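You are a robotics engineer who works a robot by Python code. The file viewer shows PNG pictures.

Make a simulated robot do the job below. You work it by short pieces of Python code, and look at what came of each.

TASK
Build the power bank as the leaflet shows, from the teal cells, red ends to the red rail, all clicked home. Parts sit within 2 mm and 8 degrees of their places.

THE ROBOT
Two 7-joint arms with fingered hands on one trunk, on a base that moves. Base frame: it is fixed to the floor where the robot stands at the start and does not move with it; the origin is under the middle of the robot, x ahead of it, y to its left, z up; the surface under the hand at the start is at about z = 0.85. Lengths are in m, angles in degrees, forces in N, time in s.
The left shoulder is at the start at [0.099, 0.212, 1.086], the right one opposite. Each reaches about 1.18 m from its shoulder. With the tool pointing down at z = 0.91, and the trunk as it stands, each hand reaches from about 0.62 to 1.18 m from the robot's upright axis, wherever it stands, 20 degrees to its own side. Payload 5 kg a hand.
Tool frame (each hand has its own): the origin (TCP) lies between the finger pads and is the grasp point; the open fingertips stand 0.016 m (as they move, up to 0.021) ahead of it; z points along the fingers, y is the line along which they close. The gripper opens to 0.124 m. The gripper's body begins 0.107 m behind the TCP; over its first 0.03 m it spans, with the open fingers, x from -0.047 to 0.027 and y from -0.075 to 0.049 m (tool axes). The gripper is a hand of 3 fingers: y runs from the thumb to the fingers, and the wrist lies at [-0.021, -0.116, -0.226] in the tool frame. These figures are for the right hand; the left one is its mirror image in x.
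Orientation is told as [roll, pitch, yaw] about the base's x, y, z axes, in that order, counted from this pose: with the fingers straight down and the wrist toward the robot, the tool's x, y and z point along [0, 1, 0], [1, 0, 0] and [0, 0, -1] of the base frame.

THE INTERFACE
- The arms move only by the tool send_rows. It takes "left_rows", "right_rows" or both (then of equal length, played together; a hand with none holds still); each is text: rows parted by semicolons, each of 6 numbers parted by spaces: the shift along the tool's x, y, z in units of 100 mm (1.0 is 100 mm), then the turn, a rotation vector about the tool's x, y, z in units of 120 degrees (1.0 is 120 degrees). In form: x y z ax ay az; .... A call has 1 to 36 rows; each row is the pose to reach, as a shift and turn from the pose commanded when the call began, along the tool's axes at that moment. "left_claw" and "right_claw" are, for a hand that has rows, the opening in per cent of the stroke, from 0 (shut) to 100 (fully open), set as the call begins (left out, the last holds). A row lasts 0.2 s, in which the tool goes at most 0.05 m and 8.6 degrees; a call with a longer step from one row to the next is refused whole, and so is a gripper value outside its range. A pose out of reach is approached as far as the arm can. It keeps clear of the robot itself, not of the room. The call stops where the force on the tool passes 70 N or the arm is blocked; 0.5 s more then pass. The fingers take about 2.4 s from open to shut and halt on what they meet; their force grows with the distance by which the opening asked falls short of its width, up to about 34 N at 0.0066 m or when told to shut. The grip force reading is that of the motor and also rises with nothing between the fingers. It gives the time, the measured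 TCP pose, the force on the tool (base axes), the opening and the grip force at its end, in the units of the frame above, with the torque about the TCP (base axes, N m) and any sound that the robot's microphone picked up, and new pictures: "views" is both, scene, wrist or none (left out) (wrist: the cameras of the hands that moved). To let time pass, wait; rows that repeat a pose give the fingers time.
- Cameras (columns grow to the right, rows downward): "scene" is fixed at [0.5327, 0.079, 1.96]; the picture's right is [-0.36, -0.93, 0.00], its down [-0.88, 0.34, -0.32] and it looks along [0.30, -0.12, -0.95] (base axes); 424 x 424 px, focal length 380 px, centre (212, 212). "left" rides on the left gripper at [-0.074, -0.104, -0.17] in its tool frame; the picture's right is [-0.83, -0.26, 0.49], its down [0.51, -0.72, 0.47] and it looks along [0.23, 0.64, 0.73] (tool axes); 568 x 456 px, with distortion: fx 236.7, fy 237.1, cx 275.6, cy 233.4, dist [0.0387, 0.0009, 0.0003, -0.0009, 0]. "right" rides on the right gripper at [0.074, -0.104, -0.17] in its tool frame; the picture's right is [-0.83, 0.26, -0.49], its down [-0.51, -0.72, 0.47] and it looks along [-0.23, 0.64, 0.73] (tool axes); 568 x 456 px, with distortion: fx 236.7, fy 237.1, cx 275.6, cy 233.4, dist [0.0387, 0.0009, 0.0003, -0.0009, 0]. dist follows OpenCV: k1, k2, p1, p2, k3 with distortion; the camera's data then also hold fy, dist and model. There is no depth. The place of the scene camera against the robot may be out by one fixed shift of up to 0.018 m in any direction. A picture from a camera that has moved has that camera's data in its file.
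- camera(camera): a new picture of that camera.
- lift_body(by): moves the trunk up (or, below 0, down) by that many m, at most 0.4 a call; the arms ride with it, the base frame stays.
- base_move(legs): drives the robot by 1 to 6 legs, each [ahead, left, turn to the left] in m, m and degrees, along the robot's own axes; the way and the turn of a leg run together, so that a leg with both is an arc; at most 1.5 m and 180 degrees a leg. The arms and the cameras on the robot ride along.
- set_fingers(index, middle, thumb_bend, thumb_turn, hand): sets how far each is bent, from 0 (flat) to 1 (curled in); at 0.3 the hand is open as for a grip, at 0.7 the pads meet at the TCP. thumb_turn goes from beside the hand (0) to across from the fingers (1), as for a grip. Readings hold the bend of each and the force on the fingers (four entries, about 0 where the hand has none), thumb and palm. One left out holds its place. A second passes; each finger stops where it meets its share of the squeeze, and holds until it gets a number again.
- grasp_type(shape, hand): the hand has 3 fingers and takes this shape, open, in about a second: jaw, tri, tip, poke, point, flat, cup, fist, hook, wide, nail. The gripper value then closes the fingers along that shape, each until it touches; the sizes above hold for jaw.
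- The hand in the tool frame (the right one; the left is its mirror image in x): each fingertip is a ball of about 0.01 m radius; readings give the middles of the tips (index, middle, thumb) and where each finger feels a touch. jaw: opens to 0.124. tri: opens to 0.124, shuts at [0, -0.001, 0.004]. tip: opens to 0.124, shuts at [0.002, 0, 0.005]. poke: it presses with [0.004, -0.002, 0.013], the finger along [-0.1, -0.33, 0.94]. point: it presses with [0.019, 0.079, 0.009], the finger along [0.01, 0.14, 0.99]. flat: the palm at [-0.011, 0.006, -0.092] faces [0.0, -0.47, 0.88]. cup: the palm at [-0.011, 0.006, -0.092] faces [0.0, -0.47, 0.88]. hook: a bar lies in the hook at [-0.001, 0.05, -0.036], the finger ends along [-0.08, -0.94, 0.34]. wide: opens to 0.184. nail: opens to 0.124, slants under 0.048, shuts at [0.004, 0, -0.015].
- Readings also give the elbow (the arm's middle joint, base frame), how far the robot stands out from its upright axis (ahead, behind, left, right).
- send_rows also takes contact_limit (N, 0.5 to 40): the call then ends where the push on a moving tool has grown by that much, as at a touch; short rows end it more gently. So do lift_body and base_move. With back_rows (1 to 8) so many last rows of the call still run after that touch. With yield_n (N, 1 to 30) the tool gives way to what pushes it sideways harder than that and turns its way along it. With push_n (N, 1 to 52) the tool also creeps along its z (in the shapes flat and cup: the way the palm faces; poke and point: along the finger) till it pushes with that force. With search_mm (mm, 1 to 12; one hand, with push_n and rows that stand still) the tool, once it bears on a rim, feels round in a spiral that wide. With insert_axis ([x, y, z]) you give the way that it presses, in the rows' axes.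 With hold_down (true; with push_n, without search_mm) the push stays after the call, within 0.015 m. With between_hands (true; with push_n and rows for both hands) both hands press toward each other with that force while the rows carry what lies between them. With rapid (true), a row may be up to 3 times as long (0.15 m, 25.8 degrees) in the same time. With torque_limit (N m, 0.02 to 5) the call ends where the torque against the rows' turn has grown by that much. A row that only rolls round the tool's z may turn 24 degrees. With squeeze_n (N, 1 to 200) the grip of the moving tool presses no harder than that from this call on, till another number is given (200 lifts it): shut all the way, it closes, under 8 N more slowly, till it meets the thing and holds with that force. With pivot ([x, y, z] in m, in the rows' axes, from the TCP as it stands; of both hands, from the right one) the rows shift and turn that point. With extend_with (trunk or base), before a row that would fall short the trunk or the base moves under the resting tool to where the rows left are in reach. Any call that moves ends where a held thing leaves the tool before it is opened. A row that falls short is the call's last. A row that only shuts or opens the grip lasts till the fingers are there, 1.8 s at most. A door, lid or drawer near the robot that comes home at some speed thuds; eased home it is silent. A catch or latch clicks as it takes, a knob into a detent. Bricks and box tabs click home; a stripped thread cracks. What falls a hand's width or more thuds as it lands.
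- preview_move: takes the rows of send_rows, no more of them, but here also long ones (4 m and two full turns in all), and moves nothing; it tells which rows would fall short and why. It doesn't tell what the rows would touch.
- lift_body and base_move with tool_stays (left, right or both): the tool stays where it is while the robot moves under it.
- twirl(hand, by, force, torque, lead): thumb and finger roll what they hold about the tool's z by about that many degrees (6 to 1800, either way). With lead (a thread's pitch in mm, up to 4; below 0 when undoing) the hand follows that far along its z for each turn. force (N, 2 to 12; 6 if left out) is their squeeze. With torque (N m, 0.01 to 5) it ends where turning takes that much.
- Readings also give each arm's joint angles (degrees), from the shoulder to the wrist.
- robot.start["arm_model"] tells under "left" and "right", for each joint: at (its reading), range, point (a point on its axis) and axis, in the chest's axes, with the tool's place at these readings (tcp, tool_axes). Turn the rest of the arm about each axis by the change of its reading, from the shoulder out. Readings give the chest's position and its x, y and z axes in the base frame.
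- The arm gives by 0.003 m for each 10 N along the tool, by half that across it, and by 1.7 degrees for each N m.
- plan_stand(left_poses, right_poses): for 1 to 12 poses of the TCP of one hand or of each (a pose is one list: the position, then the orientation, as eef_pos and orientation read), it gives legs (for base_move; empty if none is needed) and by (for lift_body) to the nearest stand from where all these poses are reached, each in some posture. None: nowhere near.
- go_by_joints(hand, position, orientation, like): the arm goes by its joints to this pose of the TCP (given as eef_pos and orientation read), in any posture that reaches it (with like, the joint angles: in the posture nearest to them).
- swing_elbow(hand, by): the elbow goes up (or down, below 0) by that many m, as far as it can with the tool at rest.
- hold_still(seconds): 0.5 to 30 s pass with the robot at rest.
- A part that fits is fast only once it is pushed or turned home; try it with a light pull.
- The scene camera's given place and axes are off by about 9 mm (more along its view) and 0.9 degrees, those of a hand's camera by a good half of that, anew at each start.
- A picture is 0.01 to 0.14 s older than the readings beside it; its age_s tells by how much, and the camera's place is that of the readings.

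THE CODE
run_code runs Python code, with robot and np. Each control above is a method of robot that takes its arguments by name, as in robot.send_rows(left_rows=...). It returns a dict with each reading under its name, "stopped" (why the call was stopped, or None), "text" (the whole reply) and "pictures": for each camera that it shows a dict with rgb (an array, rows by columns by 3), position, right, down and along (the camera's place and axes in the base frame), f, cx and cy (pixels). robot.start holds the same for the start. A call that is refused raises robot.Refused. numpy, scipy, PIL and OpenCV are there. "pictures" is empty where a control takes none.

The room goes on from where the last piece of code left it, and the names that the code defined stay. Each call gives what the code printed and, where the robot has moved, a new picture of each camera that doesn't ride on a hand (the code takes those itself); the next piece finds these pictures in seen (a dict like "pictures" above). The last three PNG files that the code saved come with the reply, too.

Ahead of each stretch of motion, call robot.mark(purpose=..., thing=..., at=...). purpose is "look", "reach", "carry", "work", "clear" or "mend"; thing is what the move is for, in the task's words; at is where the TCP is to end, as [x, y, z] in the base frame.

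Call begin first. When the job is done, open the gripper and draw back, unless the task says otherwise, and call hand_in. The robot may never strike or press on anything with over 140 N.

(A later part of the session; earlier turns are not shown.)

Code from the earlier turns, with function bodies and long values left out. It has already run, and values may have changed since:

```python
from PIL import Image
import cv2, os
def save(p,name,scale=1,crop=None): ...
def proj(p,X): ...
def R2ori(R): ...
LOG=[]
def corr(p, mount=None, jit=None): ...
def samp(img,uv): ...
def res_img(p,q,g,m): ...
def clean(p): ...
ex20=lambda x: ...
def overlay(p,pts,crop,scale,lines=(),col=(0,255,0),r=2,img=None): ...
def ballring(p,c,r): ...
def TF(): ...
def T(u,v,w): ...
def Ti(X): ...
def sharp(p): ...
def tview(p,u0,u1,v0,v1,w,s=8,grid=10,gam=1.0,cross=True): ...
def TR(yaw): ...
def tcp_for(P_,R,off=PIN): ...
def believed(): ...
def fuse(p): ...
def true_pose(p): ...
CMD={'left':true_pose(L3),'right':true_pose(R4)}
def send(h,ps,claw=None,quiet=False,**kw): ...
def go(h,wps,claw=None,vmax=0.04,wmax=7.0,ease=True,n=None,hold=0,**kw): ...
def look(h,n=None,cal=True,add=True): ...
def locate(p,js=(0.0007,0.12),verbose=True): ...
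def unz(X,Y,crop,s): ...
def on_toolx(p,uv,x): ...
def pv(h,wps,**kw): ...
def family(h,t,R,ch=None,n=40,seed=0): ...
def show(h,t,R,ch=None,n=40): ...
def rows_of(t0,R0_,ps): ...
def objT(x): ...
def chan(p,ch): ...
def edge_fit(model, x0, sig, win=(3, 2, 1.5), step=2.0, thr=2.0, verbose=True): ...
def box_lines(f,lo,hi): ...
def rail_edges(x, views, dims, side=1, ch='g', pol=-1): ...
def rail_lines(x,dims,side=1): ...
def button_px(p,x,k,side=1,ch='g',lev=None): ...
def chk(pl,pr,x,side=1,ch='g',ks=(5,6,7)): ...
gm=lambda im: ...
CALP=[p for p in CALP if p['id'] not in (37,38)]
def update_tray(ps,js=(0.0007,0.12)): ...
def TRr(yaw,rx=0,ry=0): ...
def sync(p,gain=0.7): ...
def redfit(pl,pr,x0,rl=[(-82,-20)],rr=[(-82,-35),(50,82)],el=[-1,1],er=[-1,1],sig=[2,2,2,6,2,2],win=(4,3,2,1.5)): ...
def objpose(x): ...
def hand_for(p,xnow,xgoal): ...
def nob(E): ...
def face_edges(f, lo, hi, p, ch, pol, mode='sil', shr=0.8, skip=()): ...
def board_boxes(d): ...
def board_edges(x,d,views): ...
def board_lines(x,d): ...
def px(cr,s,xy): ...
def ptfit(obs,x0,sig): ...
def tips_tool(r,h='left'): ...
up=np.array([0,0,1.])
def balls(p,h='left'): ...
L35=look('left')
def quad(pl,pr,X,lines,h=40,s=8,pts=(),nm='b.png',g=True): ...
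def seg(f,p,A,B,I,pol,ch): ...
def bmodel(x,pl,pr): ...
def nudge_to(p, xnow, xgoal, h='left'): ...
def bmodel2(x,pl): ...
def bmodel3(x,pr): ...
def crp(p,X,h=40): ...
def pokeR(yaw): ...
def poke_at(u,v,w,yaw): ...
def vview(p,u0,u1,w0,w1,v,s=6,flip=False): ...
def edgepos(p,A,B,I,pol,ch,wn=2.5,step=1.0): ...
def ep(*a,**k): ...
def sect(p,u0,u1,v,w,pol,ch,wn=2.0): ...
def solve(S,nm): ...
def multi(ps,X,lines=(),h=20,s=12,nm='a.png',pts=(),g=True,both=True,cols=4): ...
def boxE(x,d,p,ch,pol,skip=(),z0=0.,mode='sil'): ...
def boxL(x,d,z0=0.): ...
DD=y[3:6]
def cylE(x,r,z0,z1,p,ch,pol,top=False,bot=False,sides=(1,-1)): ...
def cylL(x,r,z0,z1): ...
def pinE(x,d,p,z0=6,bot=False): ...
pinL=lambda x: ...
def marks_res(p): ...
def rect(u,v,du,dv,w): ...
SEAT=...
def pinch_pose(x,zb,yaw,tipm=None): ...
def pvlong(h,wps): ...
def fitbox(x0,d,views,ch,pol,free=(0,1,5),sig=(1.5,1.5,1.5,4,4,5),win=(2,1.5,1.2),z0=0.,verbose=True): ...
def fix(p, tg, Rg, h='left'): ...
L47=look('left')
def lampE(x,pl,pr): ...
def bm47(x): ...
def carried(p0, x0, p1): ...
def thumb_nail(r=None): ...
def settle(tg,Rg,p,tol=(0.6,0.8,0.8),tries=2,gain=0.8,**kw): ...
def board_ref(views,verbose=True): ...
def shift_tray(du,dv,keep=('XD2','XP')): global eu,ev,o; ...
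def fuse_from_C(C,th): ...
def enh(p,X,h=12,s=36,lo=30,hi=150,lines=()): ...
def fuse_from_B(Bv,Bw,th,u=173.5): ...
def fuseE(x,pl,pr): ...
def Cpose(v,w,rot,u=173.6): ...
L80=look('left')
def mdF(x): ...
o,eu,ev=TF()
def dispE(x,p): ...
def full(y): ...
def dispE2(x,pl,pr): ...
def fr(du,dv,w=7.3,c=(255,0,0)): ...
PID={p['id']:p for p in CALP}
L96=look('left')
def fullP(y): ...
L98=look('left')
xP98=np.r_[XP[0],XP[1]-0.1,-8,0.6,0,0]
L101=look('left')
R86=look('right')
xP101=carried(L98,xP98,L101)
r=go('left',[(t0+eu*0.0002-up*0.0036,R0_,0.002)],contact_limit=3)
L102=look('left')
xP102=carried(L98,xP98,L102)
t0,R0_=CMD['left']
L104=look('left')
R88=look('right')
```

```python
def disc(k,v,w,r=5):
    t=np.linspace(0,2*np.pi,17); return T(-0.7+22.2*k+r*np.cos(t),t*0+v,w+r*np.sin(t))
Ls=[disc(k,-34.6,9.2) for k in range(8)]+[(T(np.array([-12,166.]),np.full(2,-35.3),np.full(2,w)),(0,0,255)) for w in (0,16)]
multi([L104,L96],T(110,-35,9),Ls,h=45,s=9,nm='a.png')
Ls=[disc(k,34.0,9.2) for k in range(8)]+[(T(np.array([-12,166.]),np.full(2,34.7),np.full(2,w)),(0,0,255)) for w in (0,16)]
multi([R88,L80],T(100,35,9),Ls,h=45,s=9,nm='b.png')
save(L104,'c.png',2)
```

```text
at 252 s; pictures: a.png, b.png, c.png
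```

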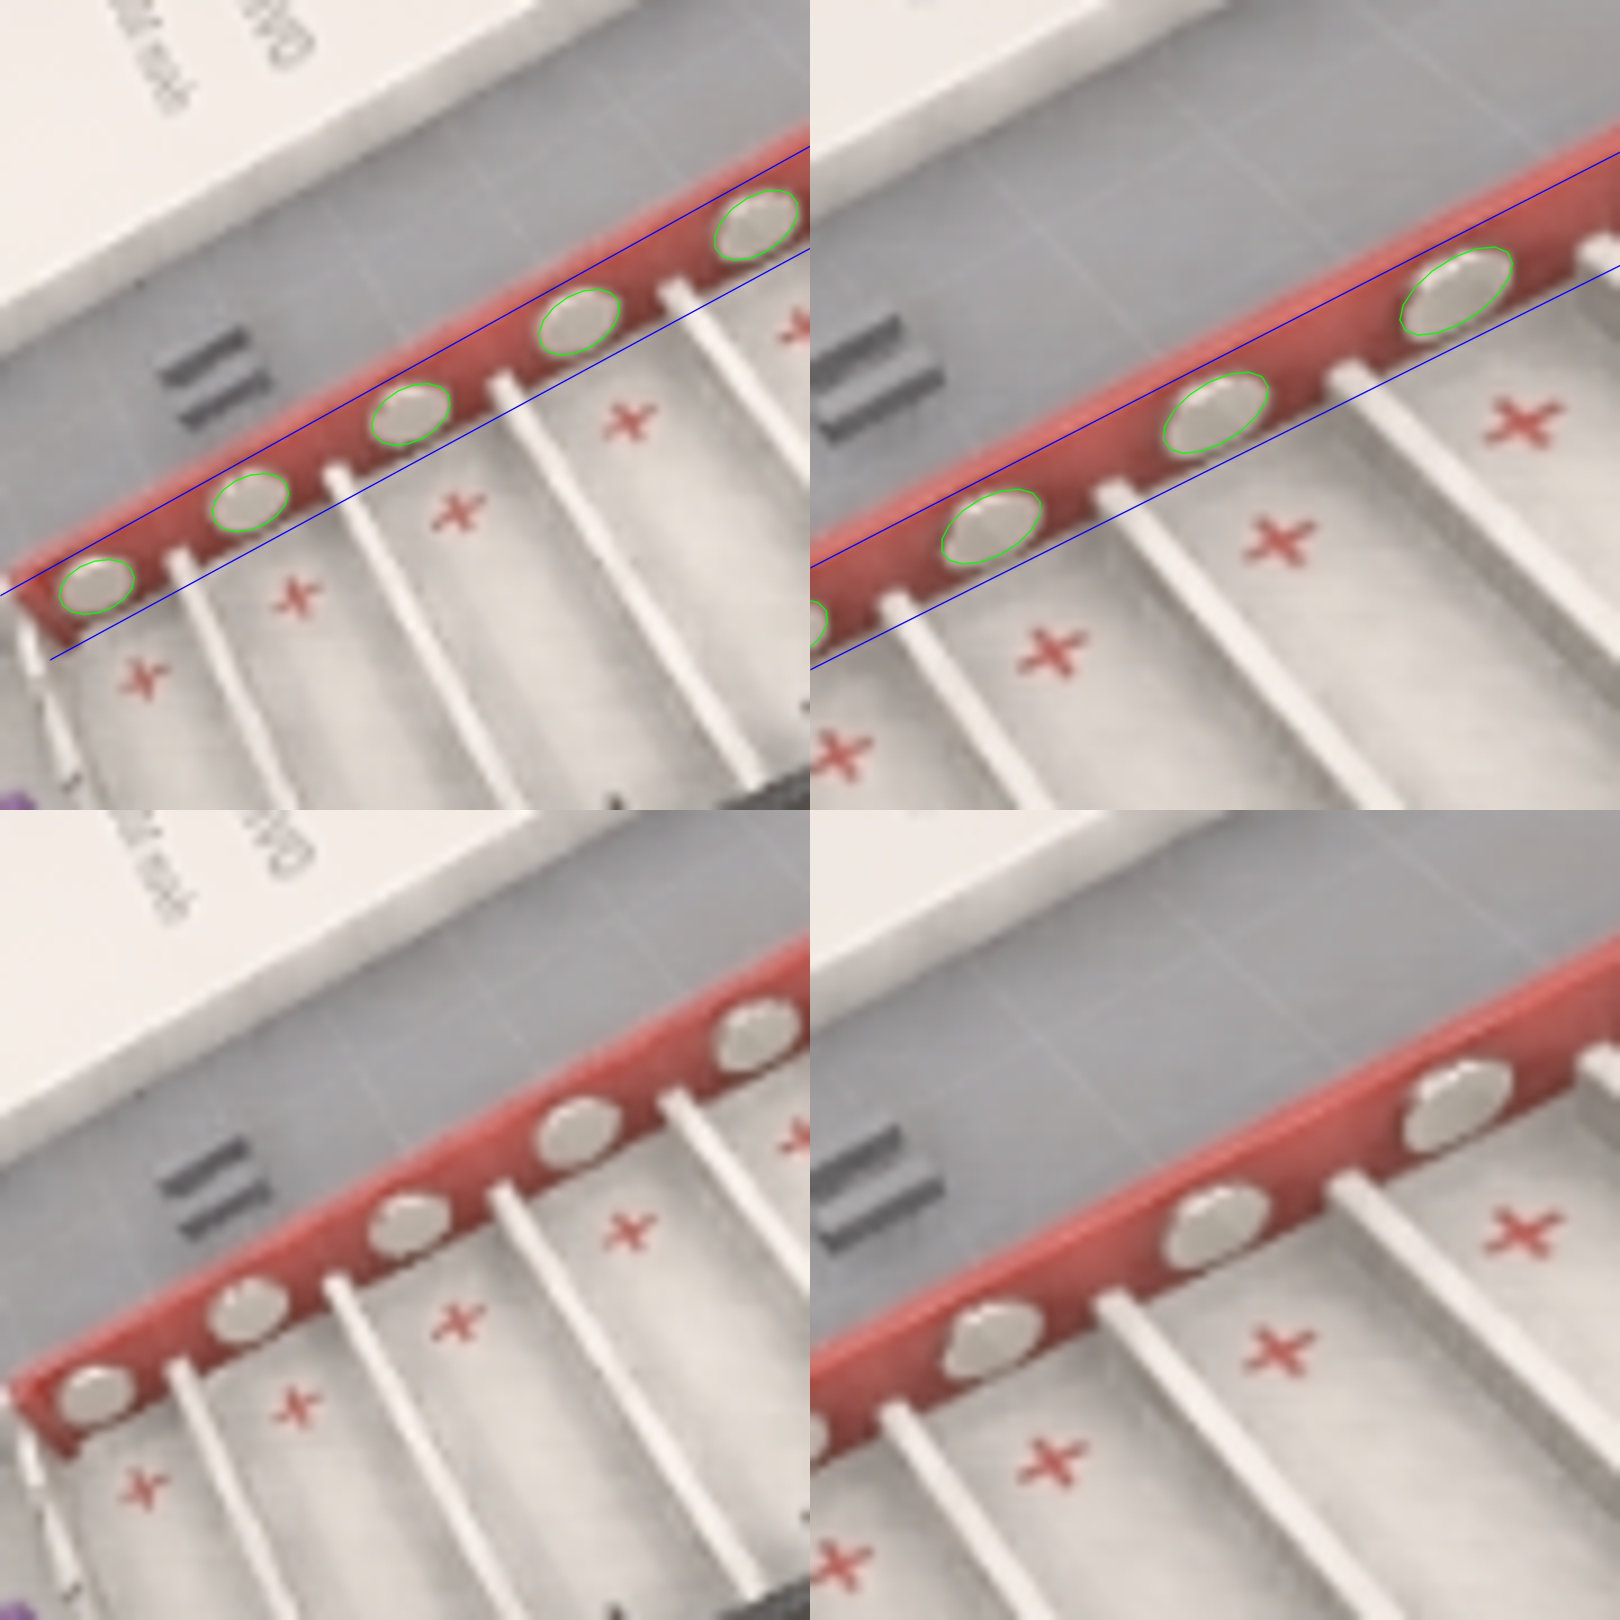

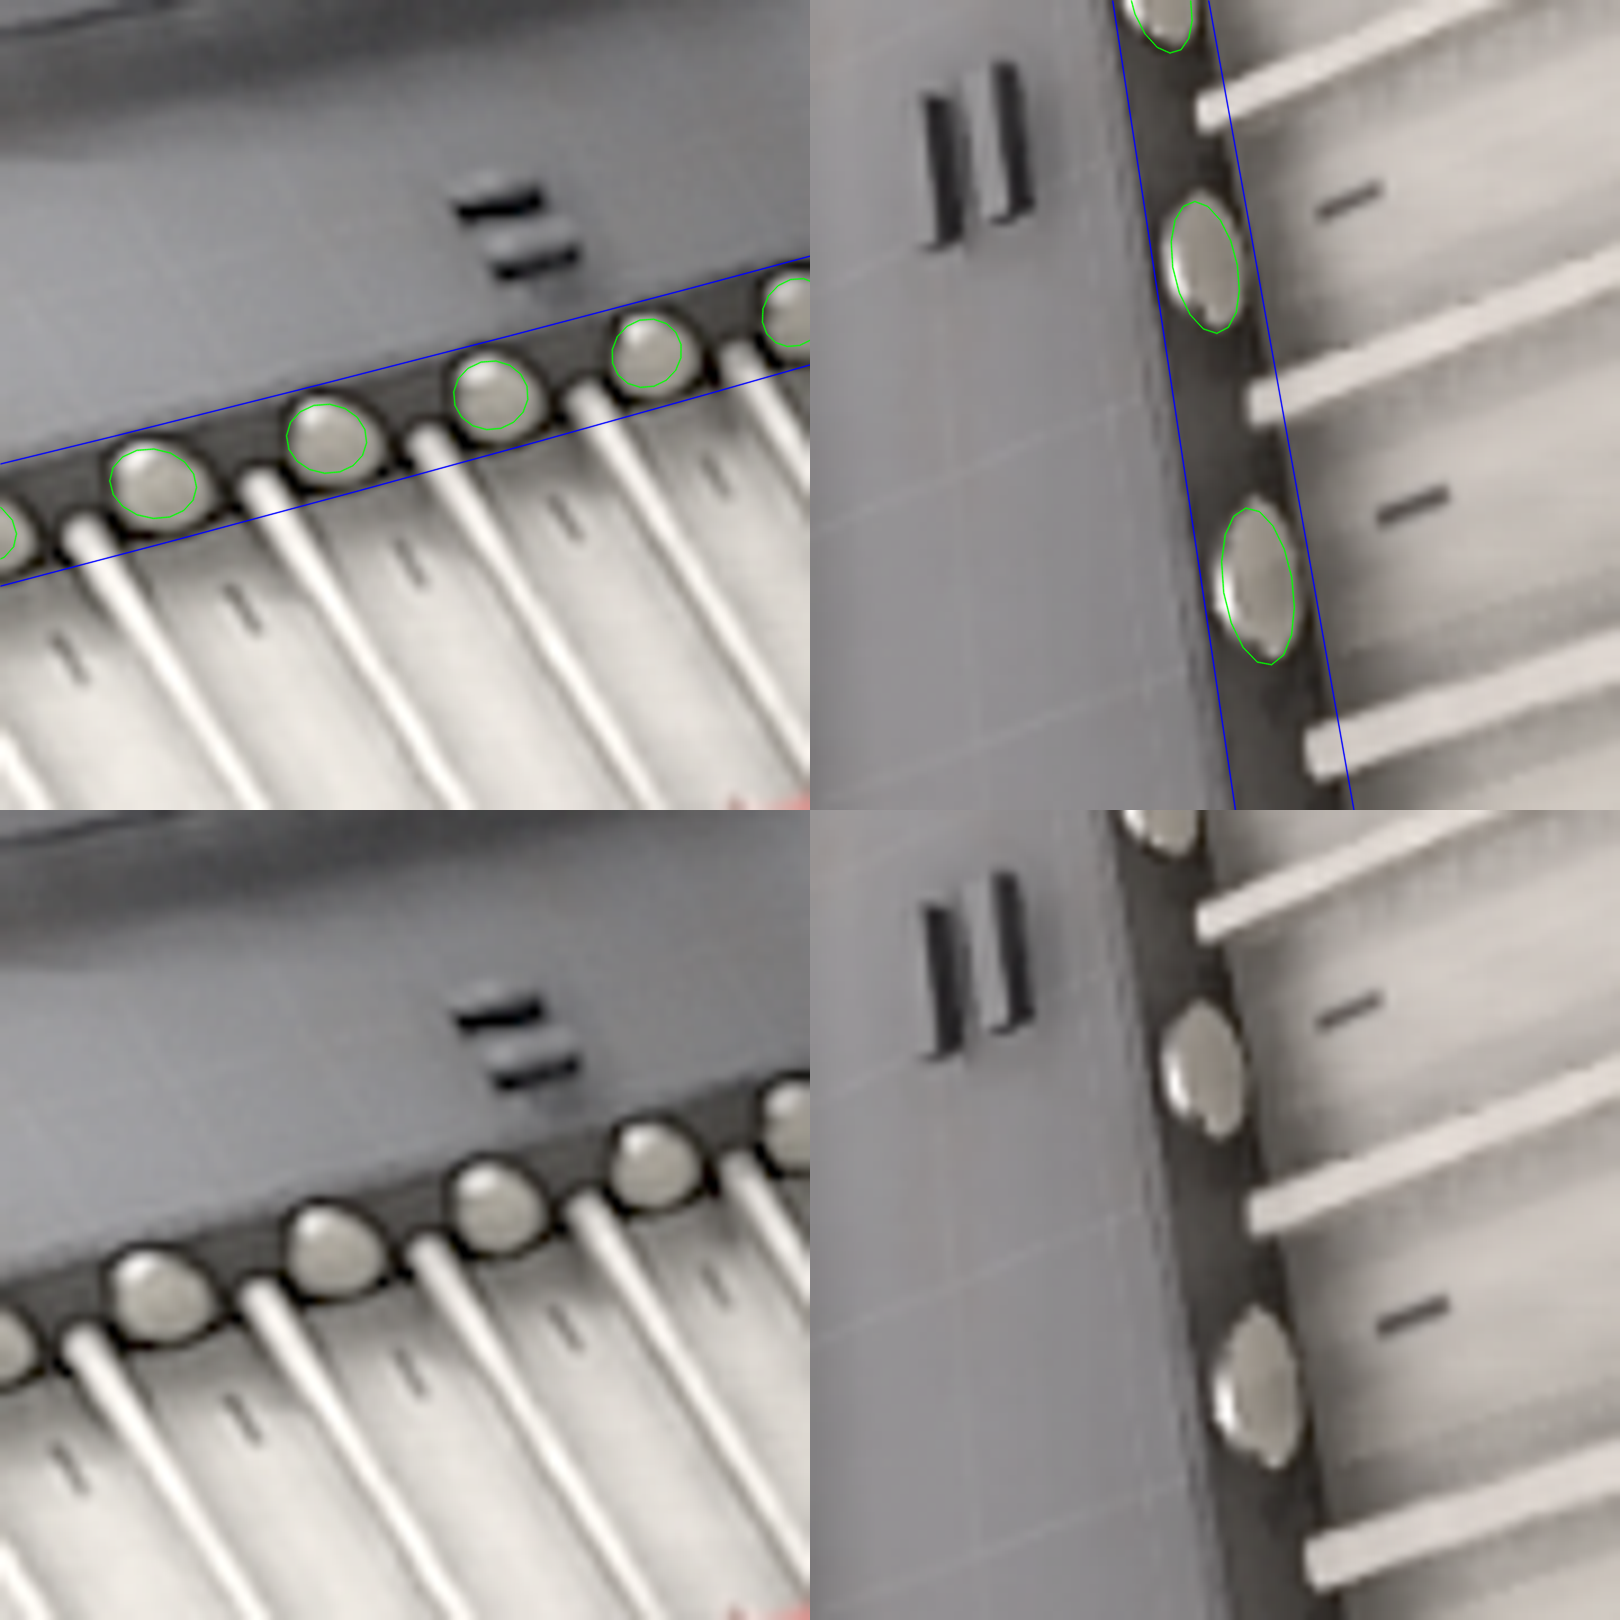

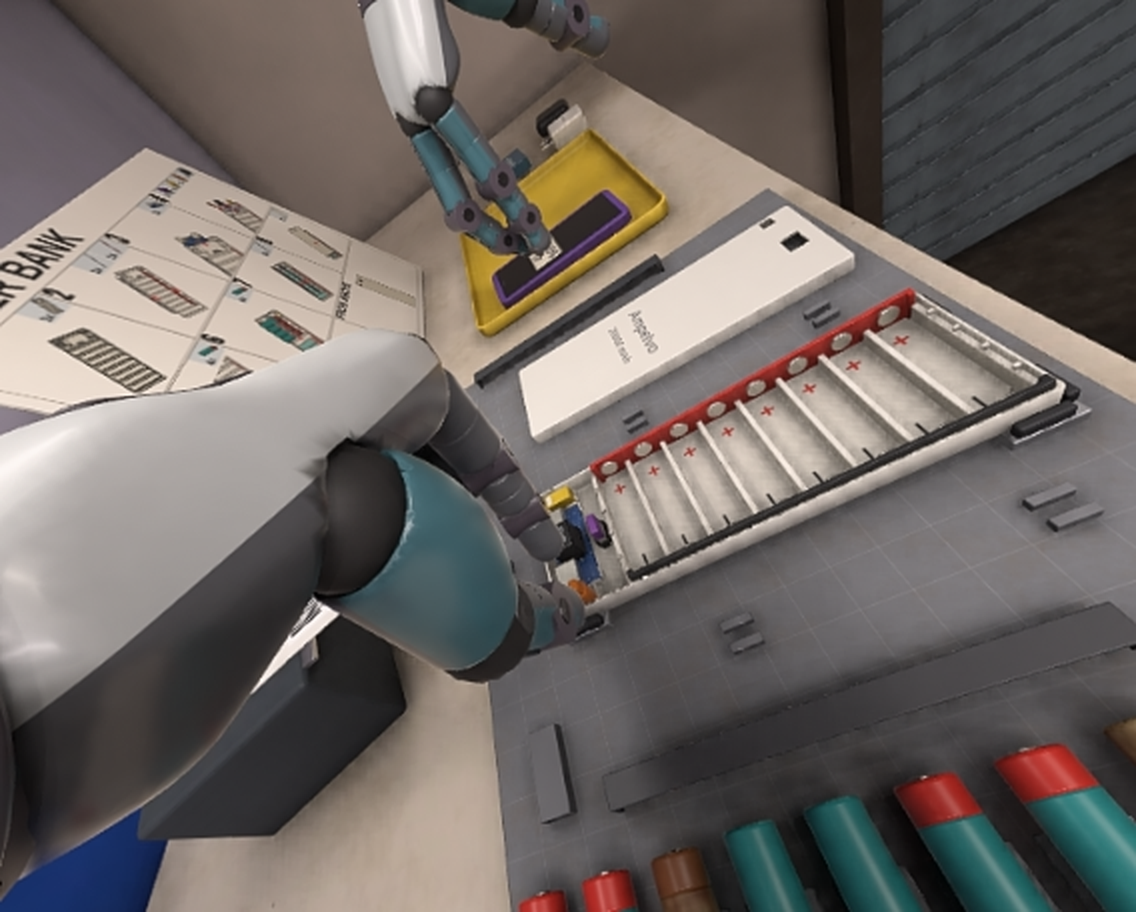

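```python
seenk=set()
for r in LOG:
    if 'left_shape' in r and 'left_fingertips' in r:
        k=(r['left_shape'],round(r['left_opening']*200))
        if k not in seenk: seenk.add(k); print(r['left_shape'],r['left_opening'],r['left_fingertips'],r['left_bend'])
def cover(p):
    q=corr(p); n=0
    for i in range(10):
        for v in (133,197):
            X=T(-12+30*i,v,2); uv=proj(q,X)
            n+= (5<uv[0]<563 and 5<uv[1]<451 and (X-q['position'])@q['along']>0)
    return n
for p in CALP:
    c=cover(p)
    if c>=14 and p['hand']=='left': print(p['id'],c,np.round(Ti(corr(p)['position'])),end='; ')
print(L47['id'],L35['id'])
save(L47,'a.png',2); save(R88,'b.png',2)
```

```text
jaw 0.1235 [[-0.0093, 0.0713, 0.0041], [0.0158, 0.0714, 0.0051], [0.0003, -0.0722, 0.002]] [0.3, 0.3, 0.3, 0.97]
nail 0.1191 [[-0.0012, 0.0668, 0.0042], [0.0132, -0.0044, -0.0504], [0.0003, -0.0722, 0.002]] [0.32, 0.9, 0.3, 0.97]
nail 0.0151 [[-0.0055, 0.0181, -0.0142], [0.0129, -0.0052, -0.0568], [-0.0032, -0.0188, -0.0161]] [0.73, 0.93, 0.5, 1.0]
nail 0.0125 [[-0.0062, 0.0165, -0.0146], [0.0128, -0.0042, -0.0564], [-0.0028, -0.0173, -0.0159]] [0.73, 0.93, 0.5, 1.0]
jaw 0.1138 [[-0.0074, 0.0685, 0.0051], [0.0154, 0.064, 0.0045], [-0.0004, -0.0713, 0.0029]] [0.32, 0.35, 0.33, 0.97]
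jaw 0.0084 [[-0.0084, 0.0138, 0.0047], [0.016, 0.0136, 0.0057], [0.0, -0.0154, 0.0039]] [0.67, 0.67, 0.67, 1.0]
jaw 0.0 [[-0.009, 0.0089, 0.0053], [0.0145, 0.01, 0.0053], [-0.0006, -0.0111, 0.0035]] [0.7, 0.7, 0.7, 1.0]
jaw 0.0044 [[-0.0083, 0.0111, 0.0048], [0.015, 0.0119, 0.0054], [0.0002, -0.0129, 0.0042]] [0.69, 0.68, 0.69, 1.0]
tip 0.1148 [[-0.0004, 0.0675, 0.0038], [0.0125, -0.0057, -0.0533], [-0.0001, -0.0715, 0.0019]] [0.31, 0.92, 0.34, 0.98]
tip 0.051 [[-0.0008, 0.0348, 0.0046], [0.0127, -0.0054, -0.0571], [0.0006, -0.036, 0.004]] [0.53, 0.93, 0.54, 1.0]
tip 0.0425 [[-0.0011, 0.0299, 0.0048], [0.0122, -0.0044, -0.065], [0.0005, -0.032, 0.0041]] [0.56, 0.97, 0.57, 1.0]
tip 0.033 [[-0.0021, 0.0258, 0.005], [0.0129, -0.0031, -0.0687], [0.0, -0.027, 0.0038]] [0.6, 1.0, 0.6, 1.0]
tip 0.0206 [[-0.0015, 0.0201, 0.0051], [0.0133, -0.0029, -0.0569], [0.0001, -0.0182, 0.0026]] [0.62, 0.93, 0.64, 1.0]
tip 0.0311 [[-0.0017, 0.0266, 0.0047], [0.0133, -0.0029, -0.0569], [-0.0001, -0.028, 0.0041]] [0.58, 0.93, 0.6, 1.0]
tip 0.0173 [[-0.0027, 0.0171, 0.0053], [0.0134, -0.0044, -0.0599], [0.0006, -0.0211, 0.0027]] [0.64, 0.95, 0.64, 1.0]
poke 0.0001 [[-0.0036, 0.0093, 0.0057], [0.014, -0.0043, -0.0528], [-0.0141, 0.0005, -0.0457]] [0.66, 0.91, 1.0, 0.93]
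tip 0.1117 [[0.0001, 0.0656, 0.0054], [0.0126, -0.0043, -0.0569], [-0.0006, -0.0689, 0.0027]] [0.32, 0.93, 0.34, 0.98]
tip 0.0243 [[-0.0017, 0.0233, 0.0051], [0.0126, -0.0043, -0.0569], [0.0, -0.0237, 0.0041]] [0.61, 0.93, 0.62, 1.0]
tip 0.0086 [[-0.002, 0.0158, 0.0063], [0.0124, -0.0041, -0.0625], [0.0001, -0.0157, 0.0039]] [0.65, 0.96, 0.67, 1.0]
tip 0.0074 [[-0.0031, 0.0146, 0.0059], [0.0125, -0.0028, -0.069], [0.0001, -0.0157, 0.0039]] [0.65, 1.0, 0.67, 1.0]
tip 0.0023 [[-0.0039, 0.0046, 0.0042], [0.0128, -0.0045, -0.0683], [-0.0009, -0.0086, 0.002]] [0.71, 0.99, 0.72, 1.0]
0 18 [-150.  357.  406.]; 4 18 [ 36. 257. 405.]; 6 18 [ -6. 114. 268.]; 15 20 [146. -30. 205.]; 17 20 [146. -28. 184.]; 19 20 [147. -28. 183.]; 21 20 [153. -65. 206.]; 23 20 [151. -66. 205.]; 25 20 [151. -66. 199.]; 27 20 [152. -65. 199.]; 29 20 [152. -66. 199.]; 31 20 [154. -79. 203.]; 33 20 [154. -80. 202.]; 40 20 [155. -73. 216.]; 71 14 [ 115. -161.  198.]; 73 14 [ 116. -160.  185.]; 74 14 [ 116. -160.  185.]; 76 14 [ 116. -160.  211.]; 95 20 [231. -60. 204.]; 102 17 [283.  50. 210.]; 104 17 [284.  45. 205.]; 106 17 [286.  44. 204.]; 108 17 [286.  44. 204.]; 102 79
at 252 s; pictures: a.png, b.png
```

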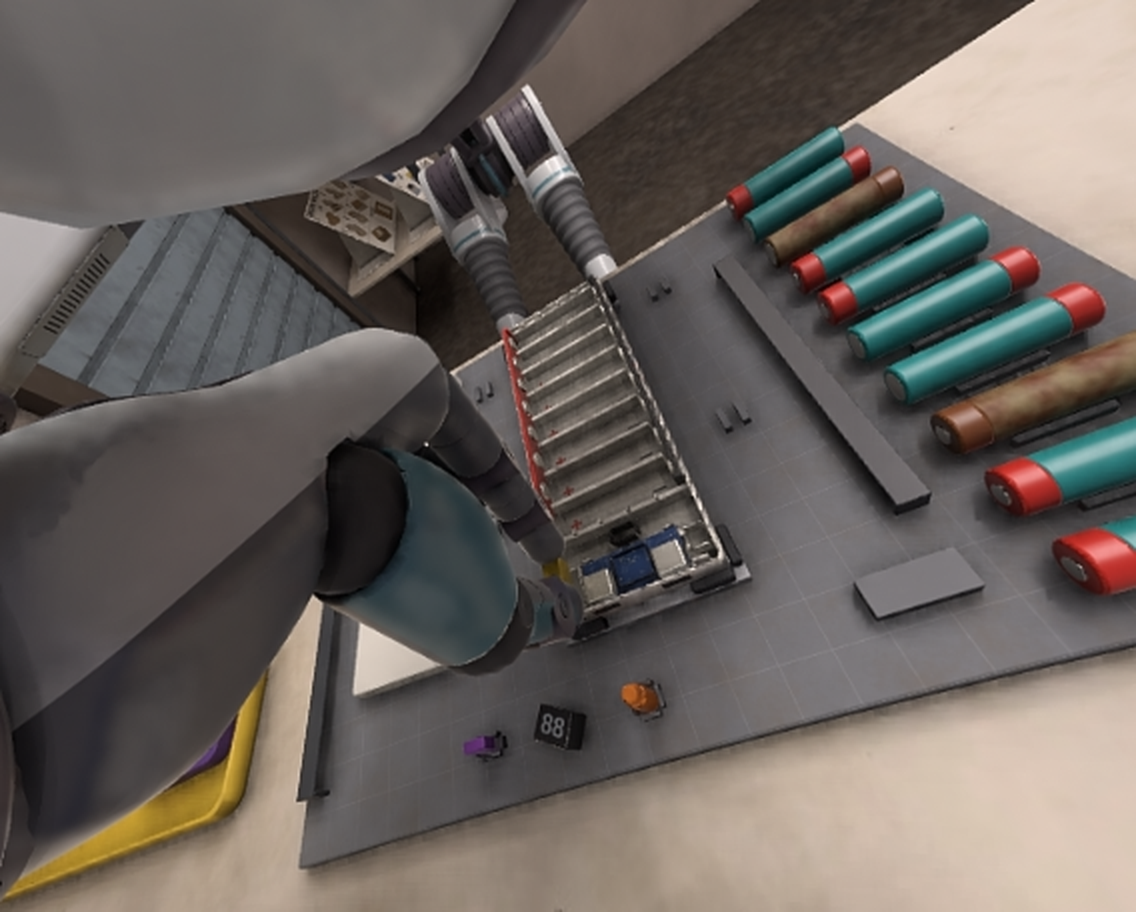

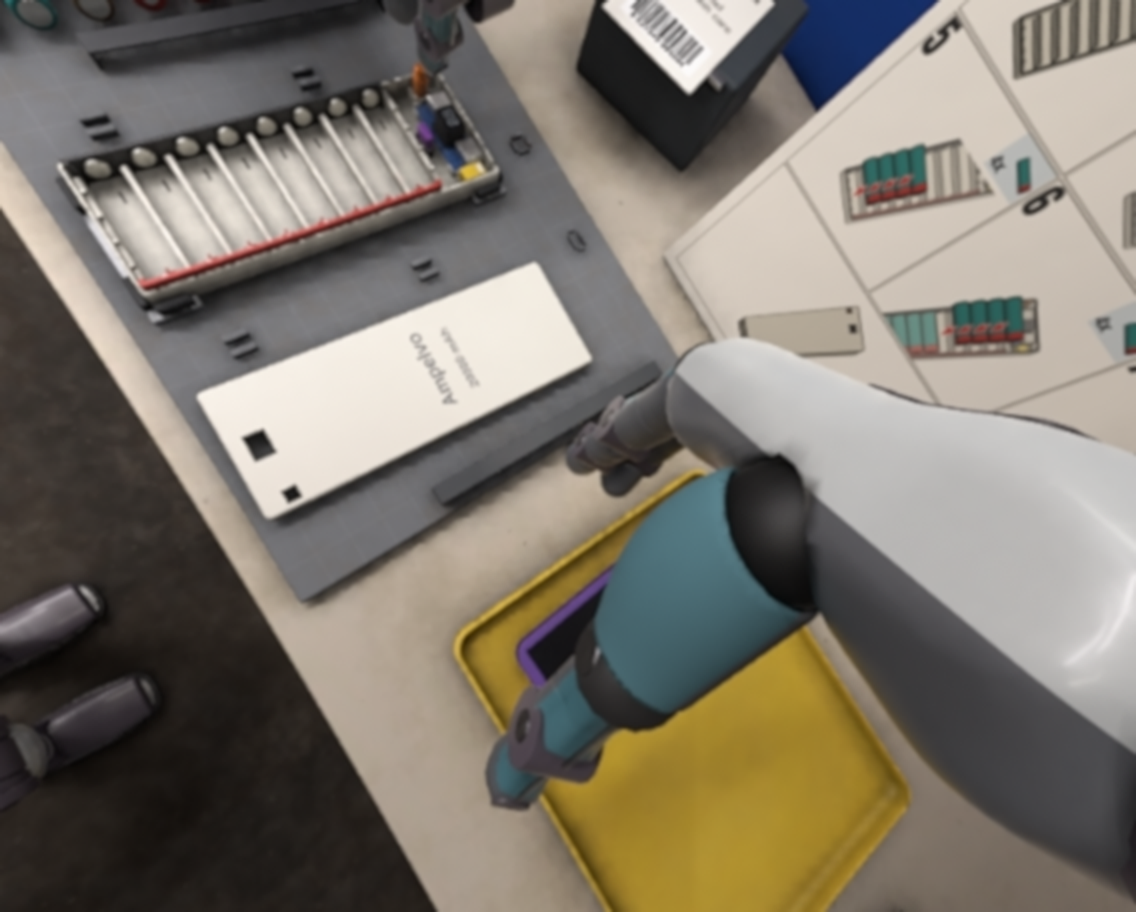

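```python
RC,HL=9.0,32.5
def cellF(x):  # x: u,v,w,rx,ry,rz ; local y is the axis
    return objT(x)
def cellL(x,r=None,hl=None):
    r=r or RC; hl=hl or HL; f=objT(x); t=np.linspace(0,2*np.pi,17)
    return [f(np.c_[r*np.cos(t),t*0+y,r*np.sin(t)]) for y in (-hl,hl)]
def cellE(x,p,red,r=None,hl=None,sides=(1,-1),ends=(1,-1),yr=(-20,20)):
    # red: -1 if the red end is at local -y
    r=r or RC; hl=hl or HL; f=objT(x); a,A=objpose(x); c=A.T@(corr(p)['position']-a)*1000
    ph=np.arctan2(c[2],c[0]); d=np.hypot(c[0],c[2]); al=np.arccos(r/d); E=[]
    P_=lambda t,y:np.array([r*np.cos(t),y,r*np.sin(t)])
    for s in sides:
        t=ph+s*al; E.append(seg(f,p,P_(t,yr[0]),P_(t,yr[1]),-P_(t,0)*.2,1,'teal'))
    for e in ends:
        ch='red' if e==red else 'teal'
        base=ph+np.pi if c[1]*e>hl else ph      # end face seen: its far rim is the outline
        for t in base+np.radians([-45,-22,0,22,45]):
            E.append(seg(f,p,P_(t-.15,e*hl),P_(t+.15,e*hl),(0,-e,0),1,ch))
    return E
CELL={i:np.r_[-12+30*(i-1),165,2,0,0,0.] for i in range(1,11)}
RED={1:-1,2:1,4:-1,5:-1,6:1,7:1,9:-1,10:-1}
Ls=sum([cellL(CELL[i]) for i in CELL],[])
ims=[]
for pid in (17,95,79,164):
    p=PID[pid] if pid in PID else None
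    ims.append(overlay(corr(p),[],(0,0,568,456),1.6,Ls,img=sharp(p)))
Image.fromarray(np.vstack([np.hstack(ims[:2]),np.hstack(ims[2:])])).save('a.png')
```

```text
at 252 s; pictures: a.png
```

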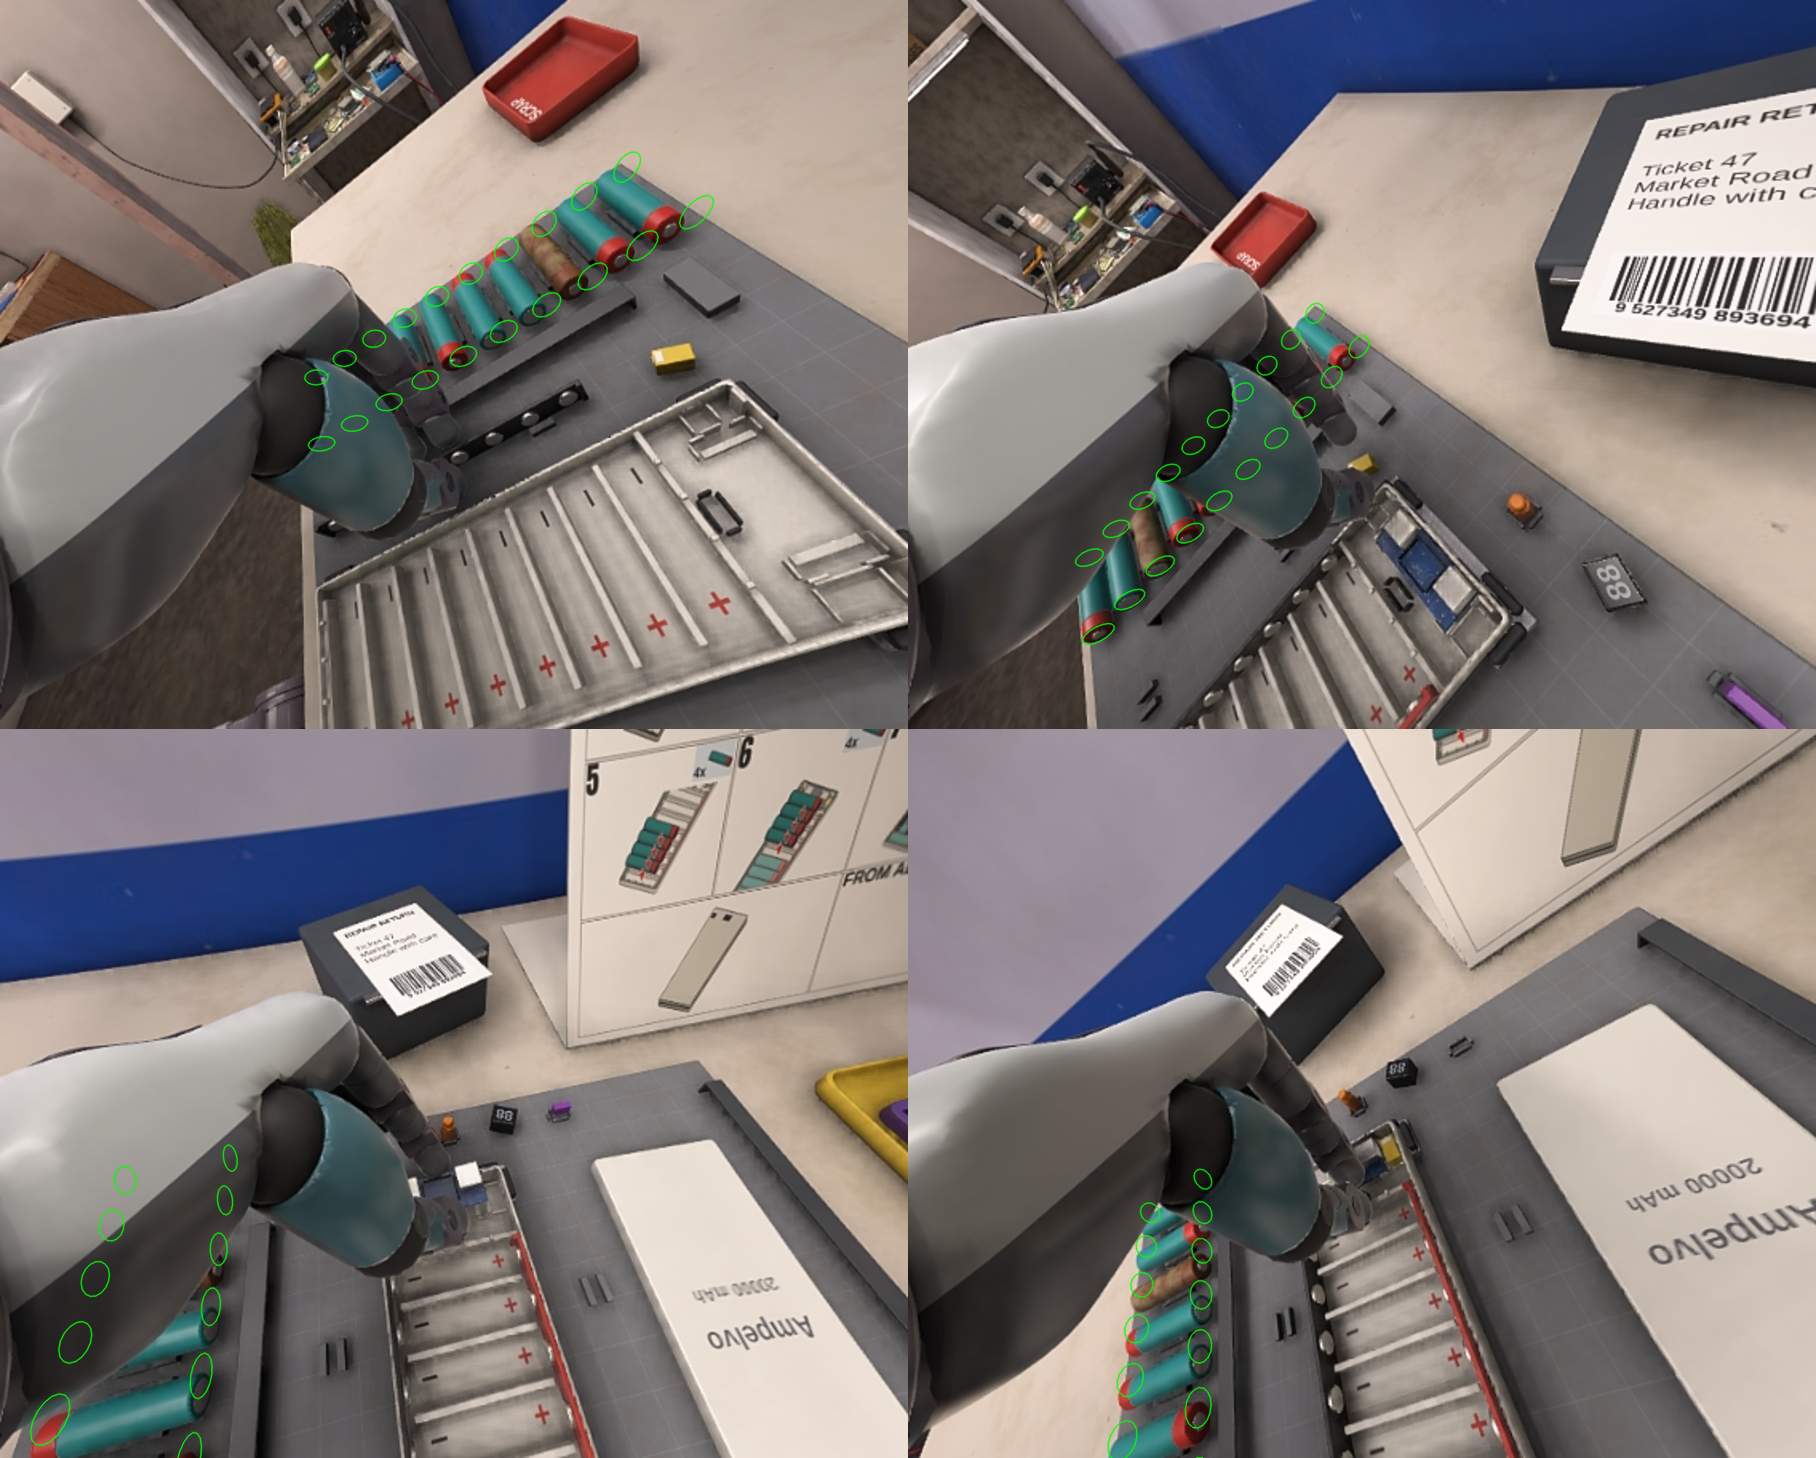

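```python
from matplotlib.path import Path as MPath
```

```text
Traceback (most recent call last):
  File "code198", line 2, in <module>
    from matplotlib.path import Path as MPath
ModuleNotFoundError: No module named 'matplotlib'
at 252 s; pictures: none, as the robot has not moved
```

```python
HM=np.array([(0,190),(100,178),(190,158),(222,165),(262,220),(300,275),(298,318),(270,335),(232,345),(160,312),(110,390),(0,456)],np.float32)
def hidden(p,X,me=None,others=None,mask=True):
    q=corr(p); uv=proj(q,X)
    if not(4<uv[0]<564 and 4<uv[1]<452) or (X-q['position'])@q['along']<0.02: return True
    if mask and p['hand']=='left' and cv2.pointPolygonTest(HM,(float(uv[0]),float(uv[1])),True)>-2: return True
    c=Ti(q['position']); x=Ti(X)
    for k,y in (others or {}).items():
        if k==me: continue
        s=np.linspace(0,0.35,120)[:,None]; P_=x+s*(c-x)
        if np.any((np.hypot(P_[:,0]-y[0],P_[:,2]-y[2])<RC+1.0)&(np.abs(P_[:,1]-y[1])<HL+1.5)): return True
    return False
def cellviews(i,x,ps,others):
    V=[]
    for p in ps:
        E=cellE(x,p,RED[i]); V.append([n for n,e in enumerate(E) if not any(hidden(p,X,i,others) for X in (e[1],e[2],(e[1]+e[2])/2))])
    return V
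CELL={i:np.r_[-12+28.7*(i-1),165.5,2,0,0,0.] for i in range(1,11)}
VW=[PID[k] for k in (17,23,95,102,106,164)]+[L104,PID[6]]
for it in range(2):
  for i in RED:
    x0=CELL[i].copy(); V=cellviews(i,x0,VW,CELL)
    def fl(y): return np.r_[y[0],y[1],y[2],0,0,y[3]]
    def md(y): return [e for p,vv in zip(VW,V) if vv for n,e in enumerate(cellE(fl(y),p,RED[i])) if n in vv]
    y=edge_fit(md,x0[[0,1,2,5]],[3,3,1,2],win=(4,2.5,1.5) if it==0 else (2,1.5),verbose=False); CELL[i]=fl(y)
    if it: print(i,np.round(y,2),[len(v) for v in V])
Ls=sum([cellL(CELL[i]) for i in RED],[])
ims=[overlay(corr(PID[102]),[],(340,50,568,310),4,Ls,img=sharp(PID[102])),overlay(corr(PID[164]),[],(100,250,230,456),1040/206,Ls,img=sharp(PID[164]))]
Image.fromarray(np.hstack([i[:1038] for i in ims])).save('a.png')
Image.fromarray(overlay(corr(PID[17]),[],(230,90,450,250),6,Ls,img=sharp(PID[17]))).save('b.png')
```

```text
1 [-17.31 166.38  -1.08   0.99] [0, 0, 5, 11, 10, 0, 0, 5]
2 [ 15.4  165.25   1.49  -0.02] [0, 0, 5, 11, 11, 0, 0, 6]
4 [ 72.38 165.47   1.71   1.04] [2, 6, 5, 12, 12, 0, 5, 12]
5 [100.99 165.59   1.45   0.71] [12, 12, 0, 12, 12, 7, 5, 12]
6 [129.74 162.9    1.51   0.01] [12, 12, 0, 12, 12, 12, 5, 8]
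7 [157.99 163.11   1.23  -0.26] [12, 12, 0, 12, 12, 12, 5, 5]
9 [215.54 165.5    0.99  -1.26] [12, 12, 0, 5, 5, 0, 5, 0]
10 [243.58 165.59   1.05  -0.02] [12, 12, 5, 5, 5, 0, 5, 0]
at 252 s; pictures: a.png, b.png
```

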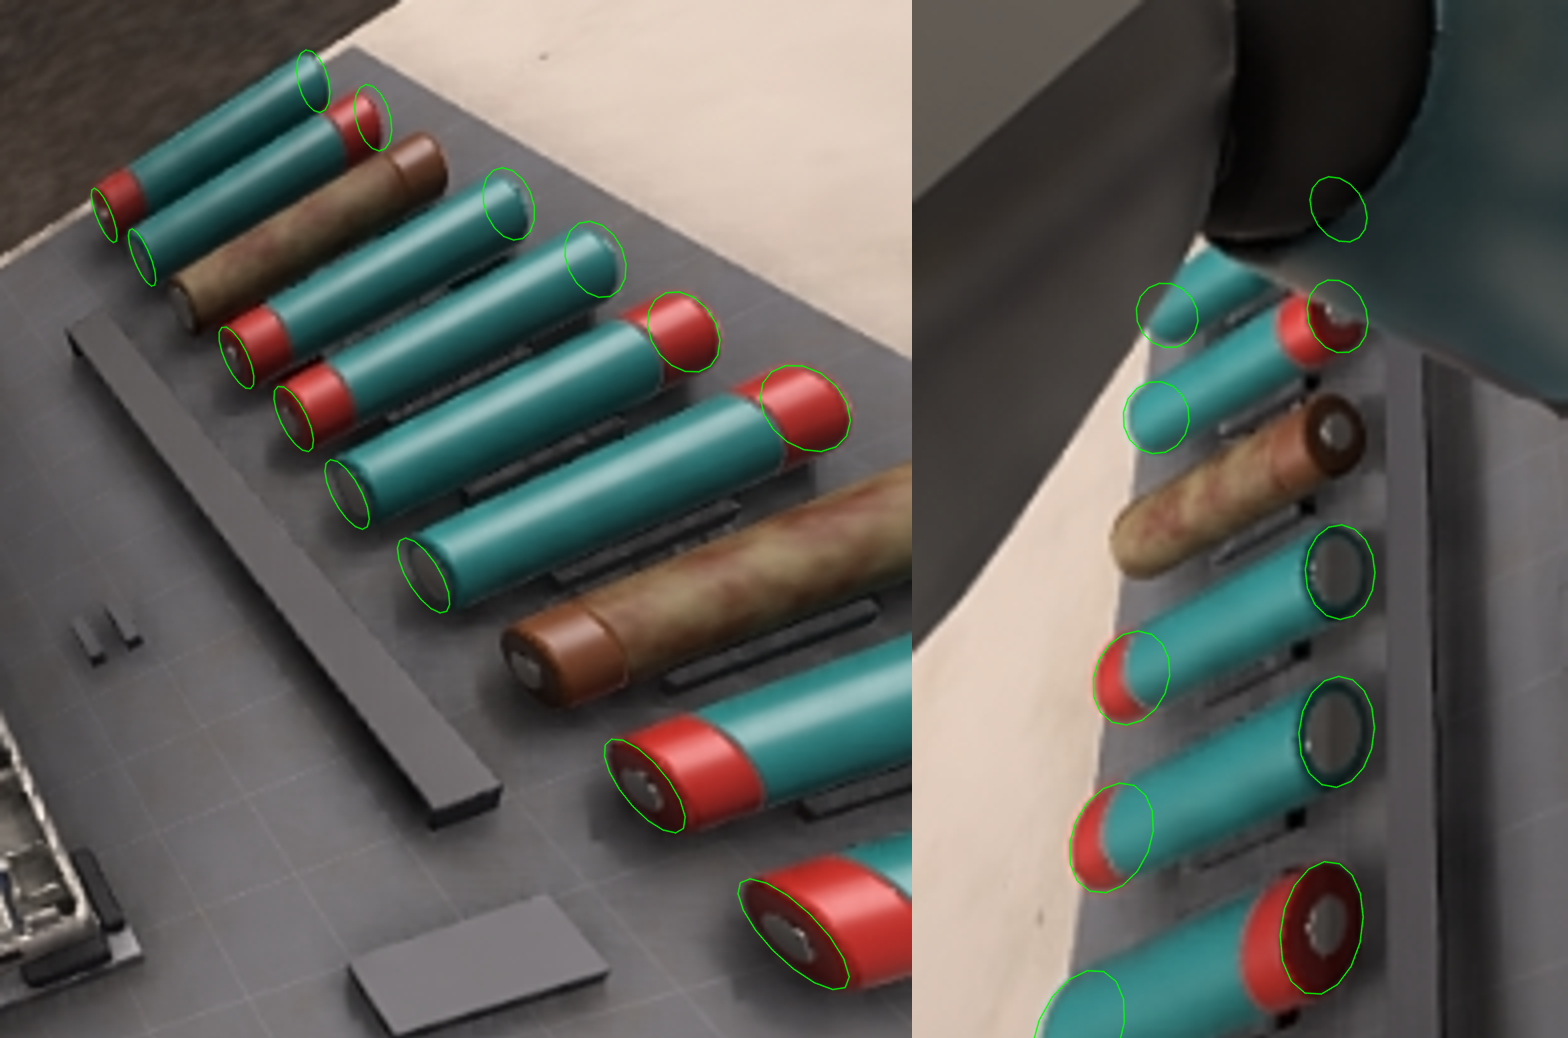

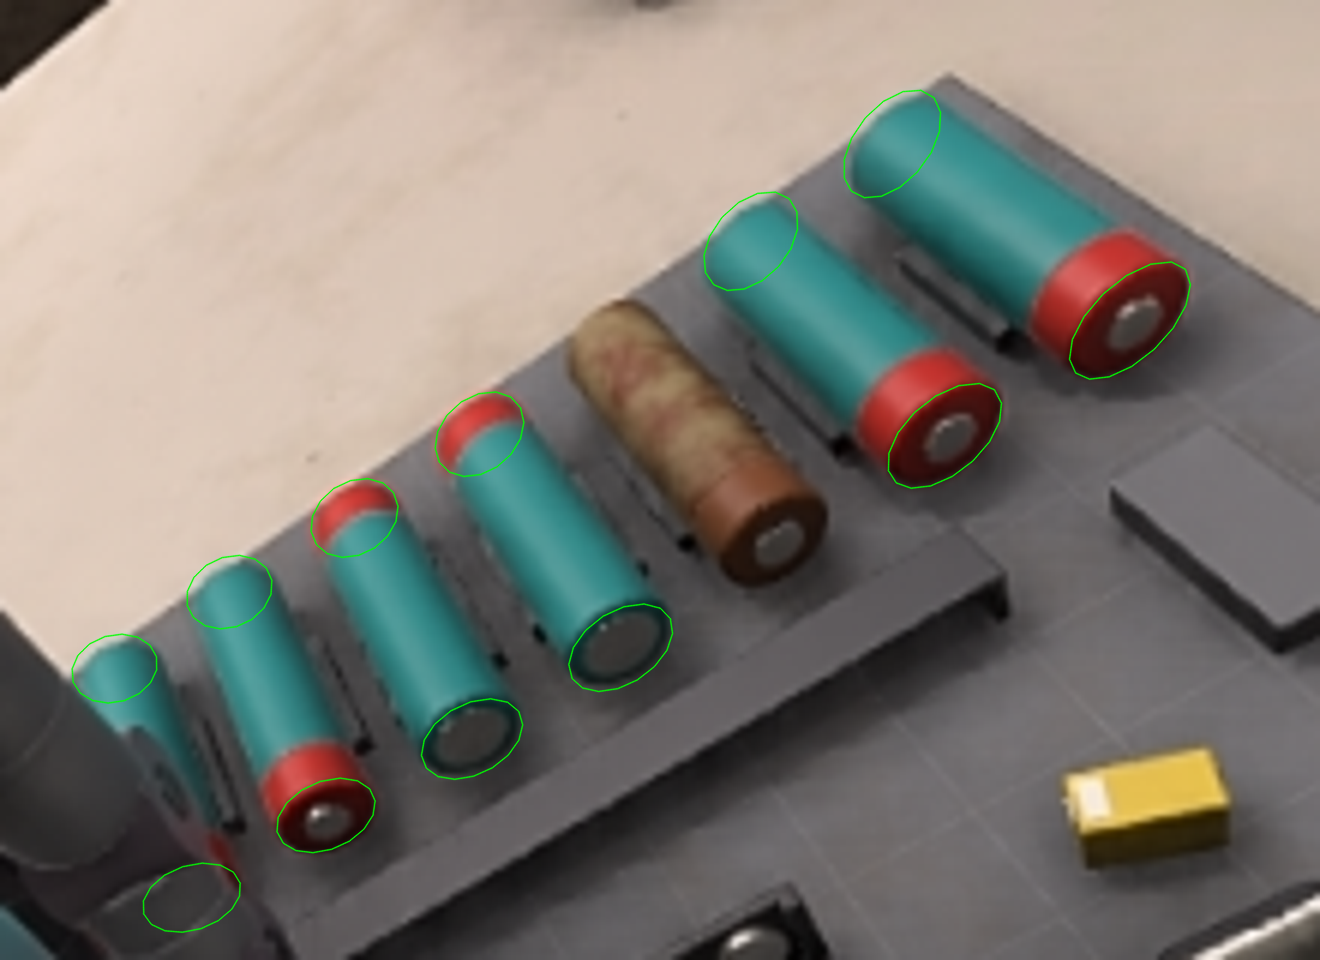

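```python
prev=None
for p in CALP:
    if p['hand']=='left': prev=p
    elif prev is not None and 'tips' in prev and p['id']-prev['id']==1:
        tp=np.array(prev['tips']); sep=(tp[0,1]-tp[2,1])*1000
        if sep>42:
            t,R=true_pose(prev); d=R.T@(t-corr(p)['position']); d/=np.linalg.norm(d)
            print(p['id'],'sep %.0f'%sep,'view dir in tool',np.round(d,2),'yaw %.0f'%(R2ori(R)[2]+10.5),np.round(Ti(t)))
# common cell dimensions
VV={i:cellviews(i,CELL[i],VW,CELL) for i in (4,5,6,7,9,10)}
def cellE2(x,p,red,d,yr=(-16,16)):
    r,rr,ht,hr=d; f=objT(x); a,A=objpose(x); c=A.T@(corr(p)['position']-a)*1000
    ph=np.arctan2(c[2],c[0]); dd=np.hypot(c[0],c[2]); al=np.arccos(r/dd); E=[]
    P_=lambda t,y,r:np.array([r*np.cos(t),y,r*np.sin(t)])
    for s in (1,-1):
        t=ph+s*al; E.append(seg(f,p,P_(t,yr[0],r),P_(t,yr[1],r),-P_(t,0,r)*.2,1,'teal'))
    for e in (1,-1):
        ch,hl,r_=('red',hr,rr-0.4) if e==red else ('teal',ht,r-0.4)
        base=ph+np.pi if c[1]*e>hl else ph
        for t in base+np.radians([-45,-22,0,22,45]):
            E.append(seg(f,p,P_(t-.15,e*hl,r_),P_(t+.15,e*hl,r_),(0,-e,0),1,ch))
    return E
def md(y):
    E=[]
    for i,V in VV.items():
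        x=np.r_[y[0]+y[1]*(i-1),y[2],y[3],0,0,0]
        for p,vv in zip(VW,V):
            if vv: E+=[e for n,e in enumerate(cellE2(x,p,RED[i],y[4:8])) if n in vv]
    return E
y=edge_fit(md,[-13.2,28.55,164.3,1.3,9,9.3,33,31],[2,.3,2,1,.5,.5,2,2],win=(2.5,1.5),verbose=False); print(y)
```

```text
63 sep 71 view dir in tool [0.45 0.48 0.75] yaw 2 [196. -74.  35.]
65 sep 71 view dir in tool [0.4  0.47 0.78] yaw 4 [198. -74.   9.]
68 sep 53 view dir in tool [0.41 0.48 0.77] yaw 4 [198. -75.  19.]
72 sep 55 view dir in tool [0.35 0.55 0.76] yaw 16 [191. -61.  25.]
88 sep 49 view dir in tool [0.81 0.49 0.32] yaw 2 [194.   2.  28.]
90 sep 49 view dir in tool [ 0.41 -0.63  0.66] yaw -90 [189.  -0.  46.]
98 sep 47 view dir in tool [0.77 0.09 0.63] yaw -22 [200.  63.  20.]
136 sep 44 view dir in tool [ 0.31 -0.64  0.7 ] yaw -114 [245. -56.  22.]
177 sep 45 view dir in tool [ 0.3  -0.63  0.72] yaw -114 [243. -55.  12.]
190 sep 43 view dir in tool [ 0.46 -0.55  0.7 ] yaw -85 [193.   1.  29.]
[-12.94    28.5026 164.2817   1.4829   8.6801   9.1511  32.3466  31.2917]
at 252 s; pictures: none, as the robot has not moved
```

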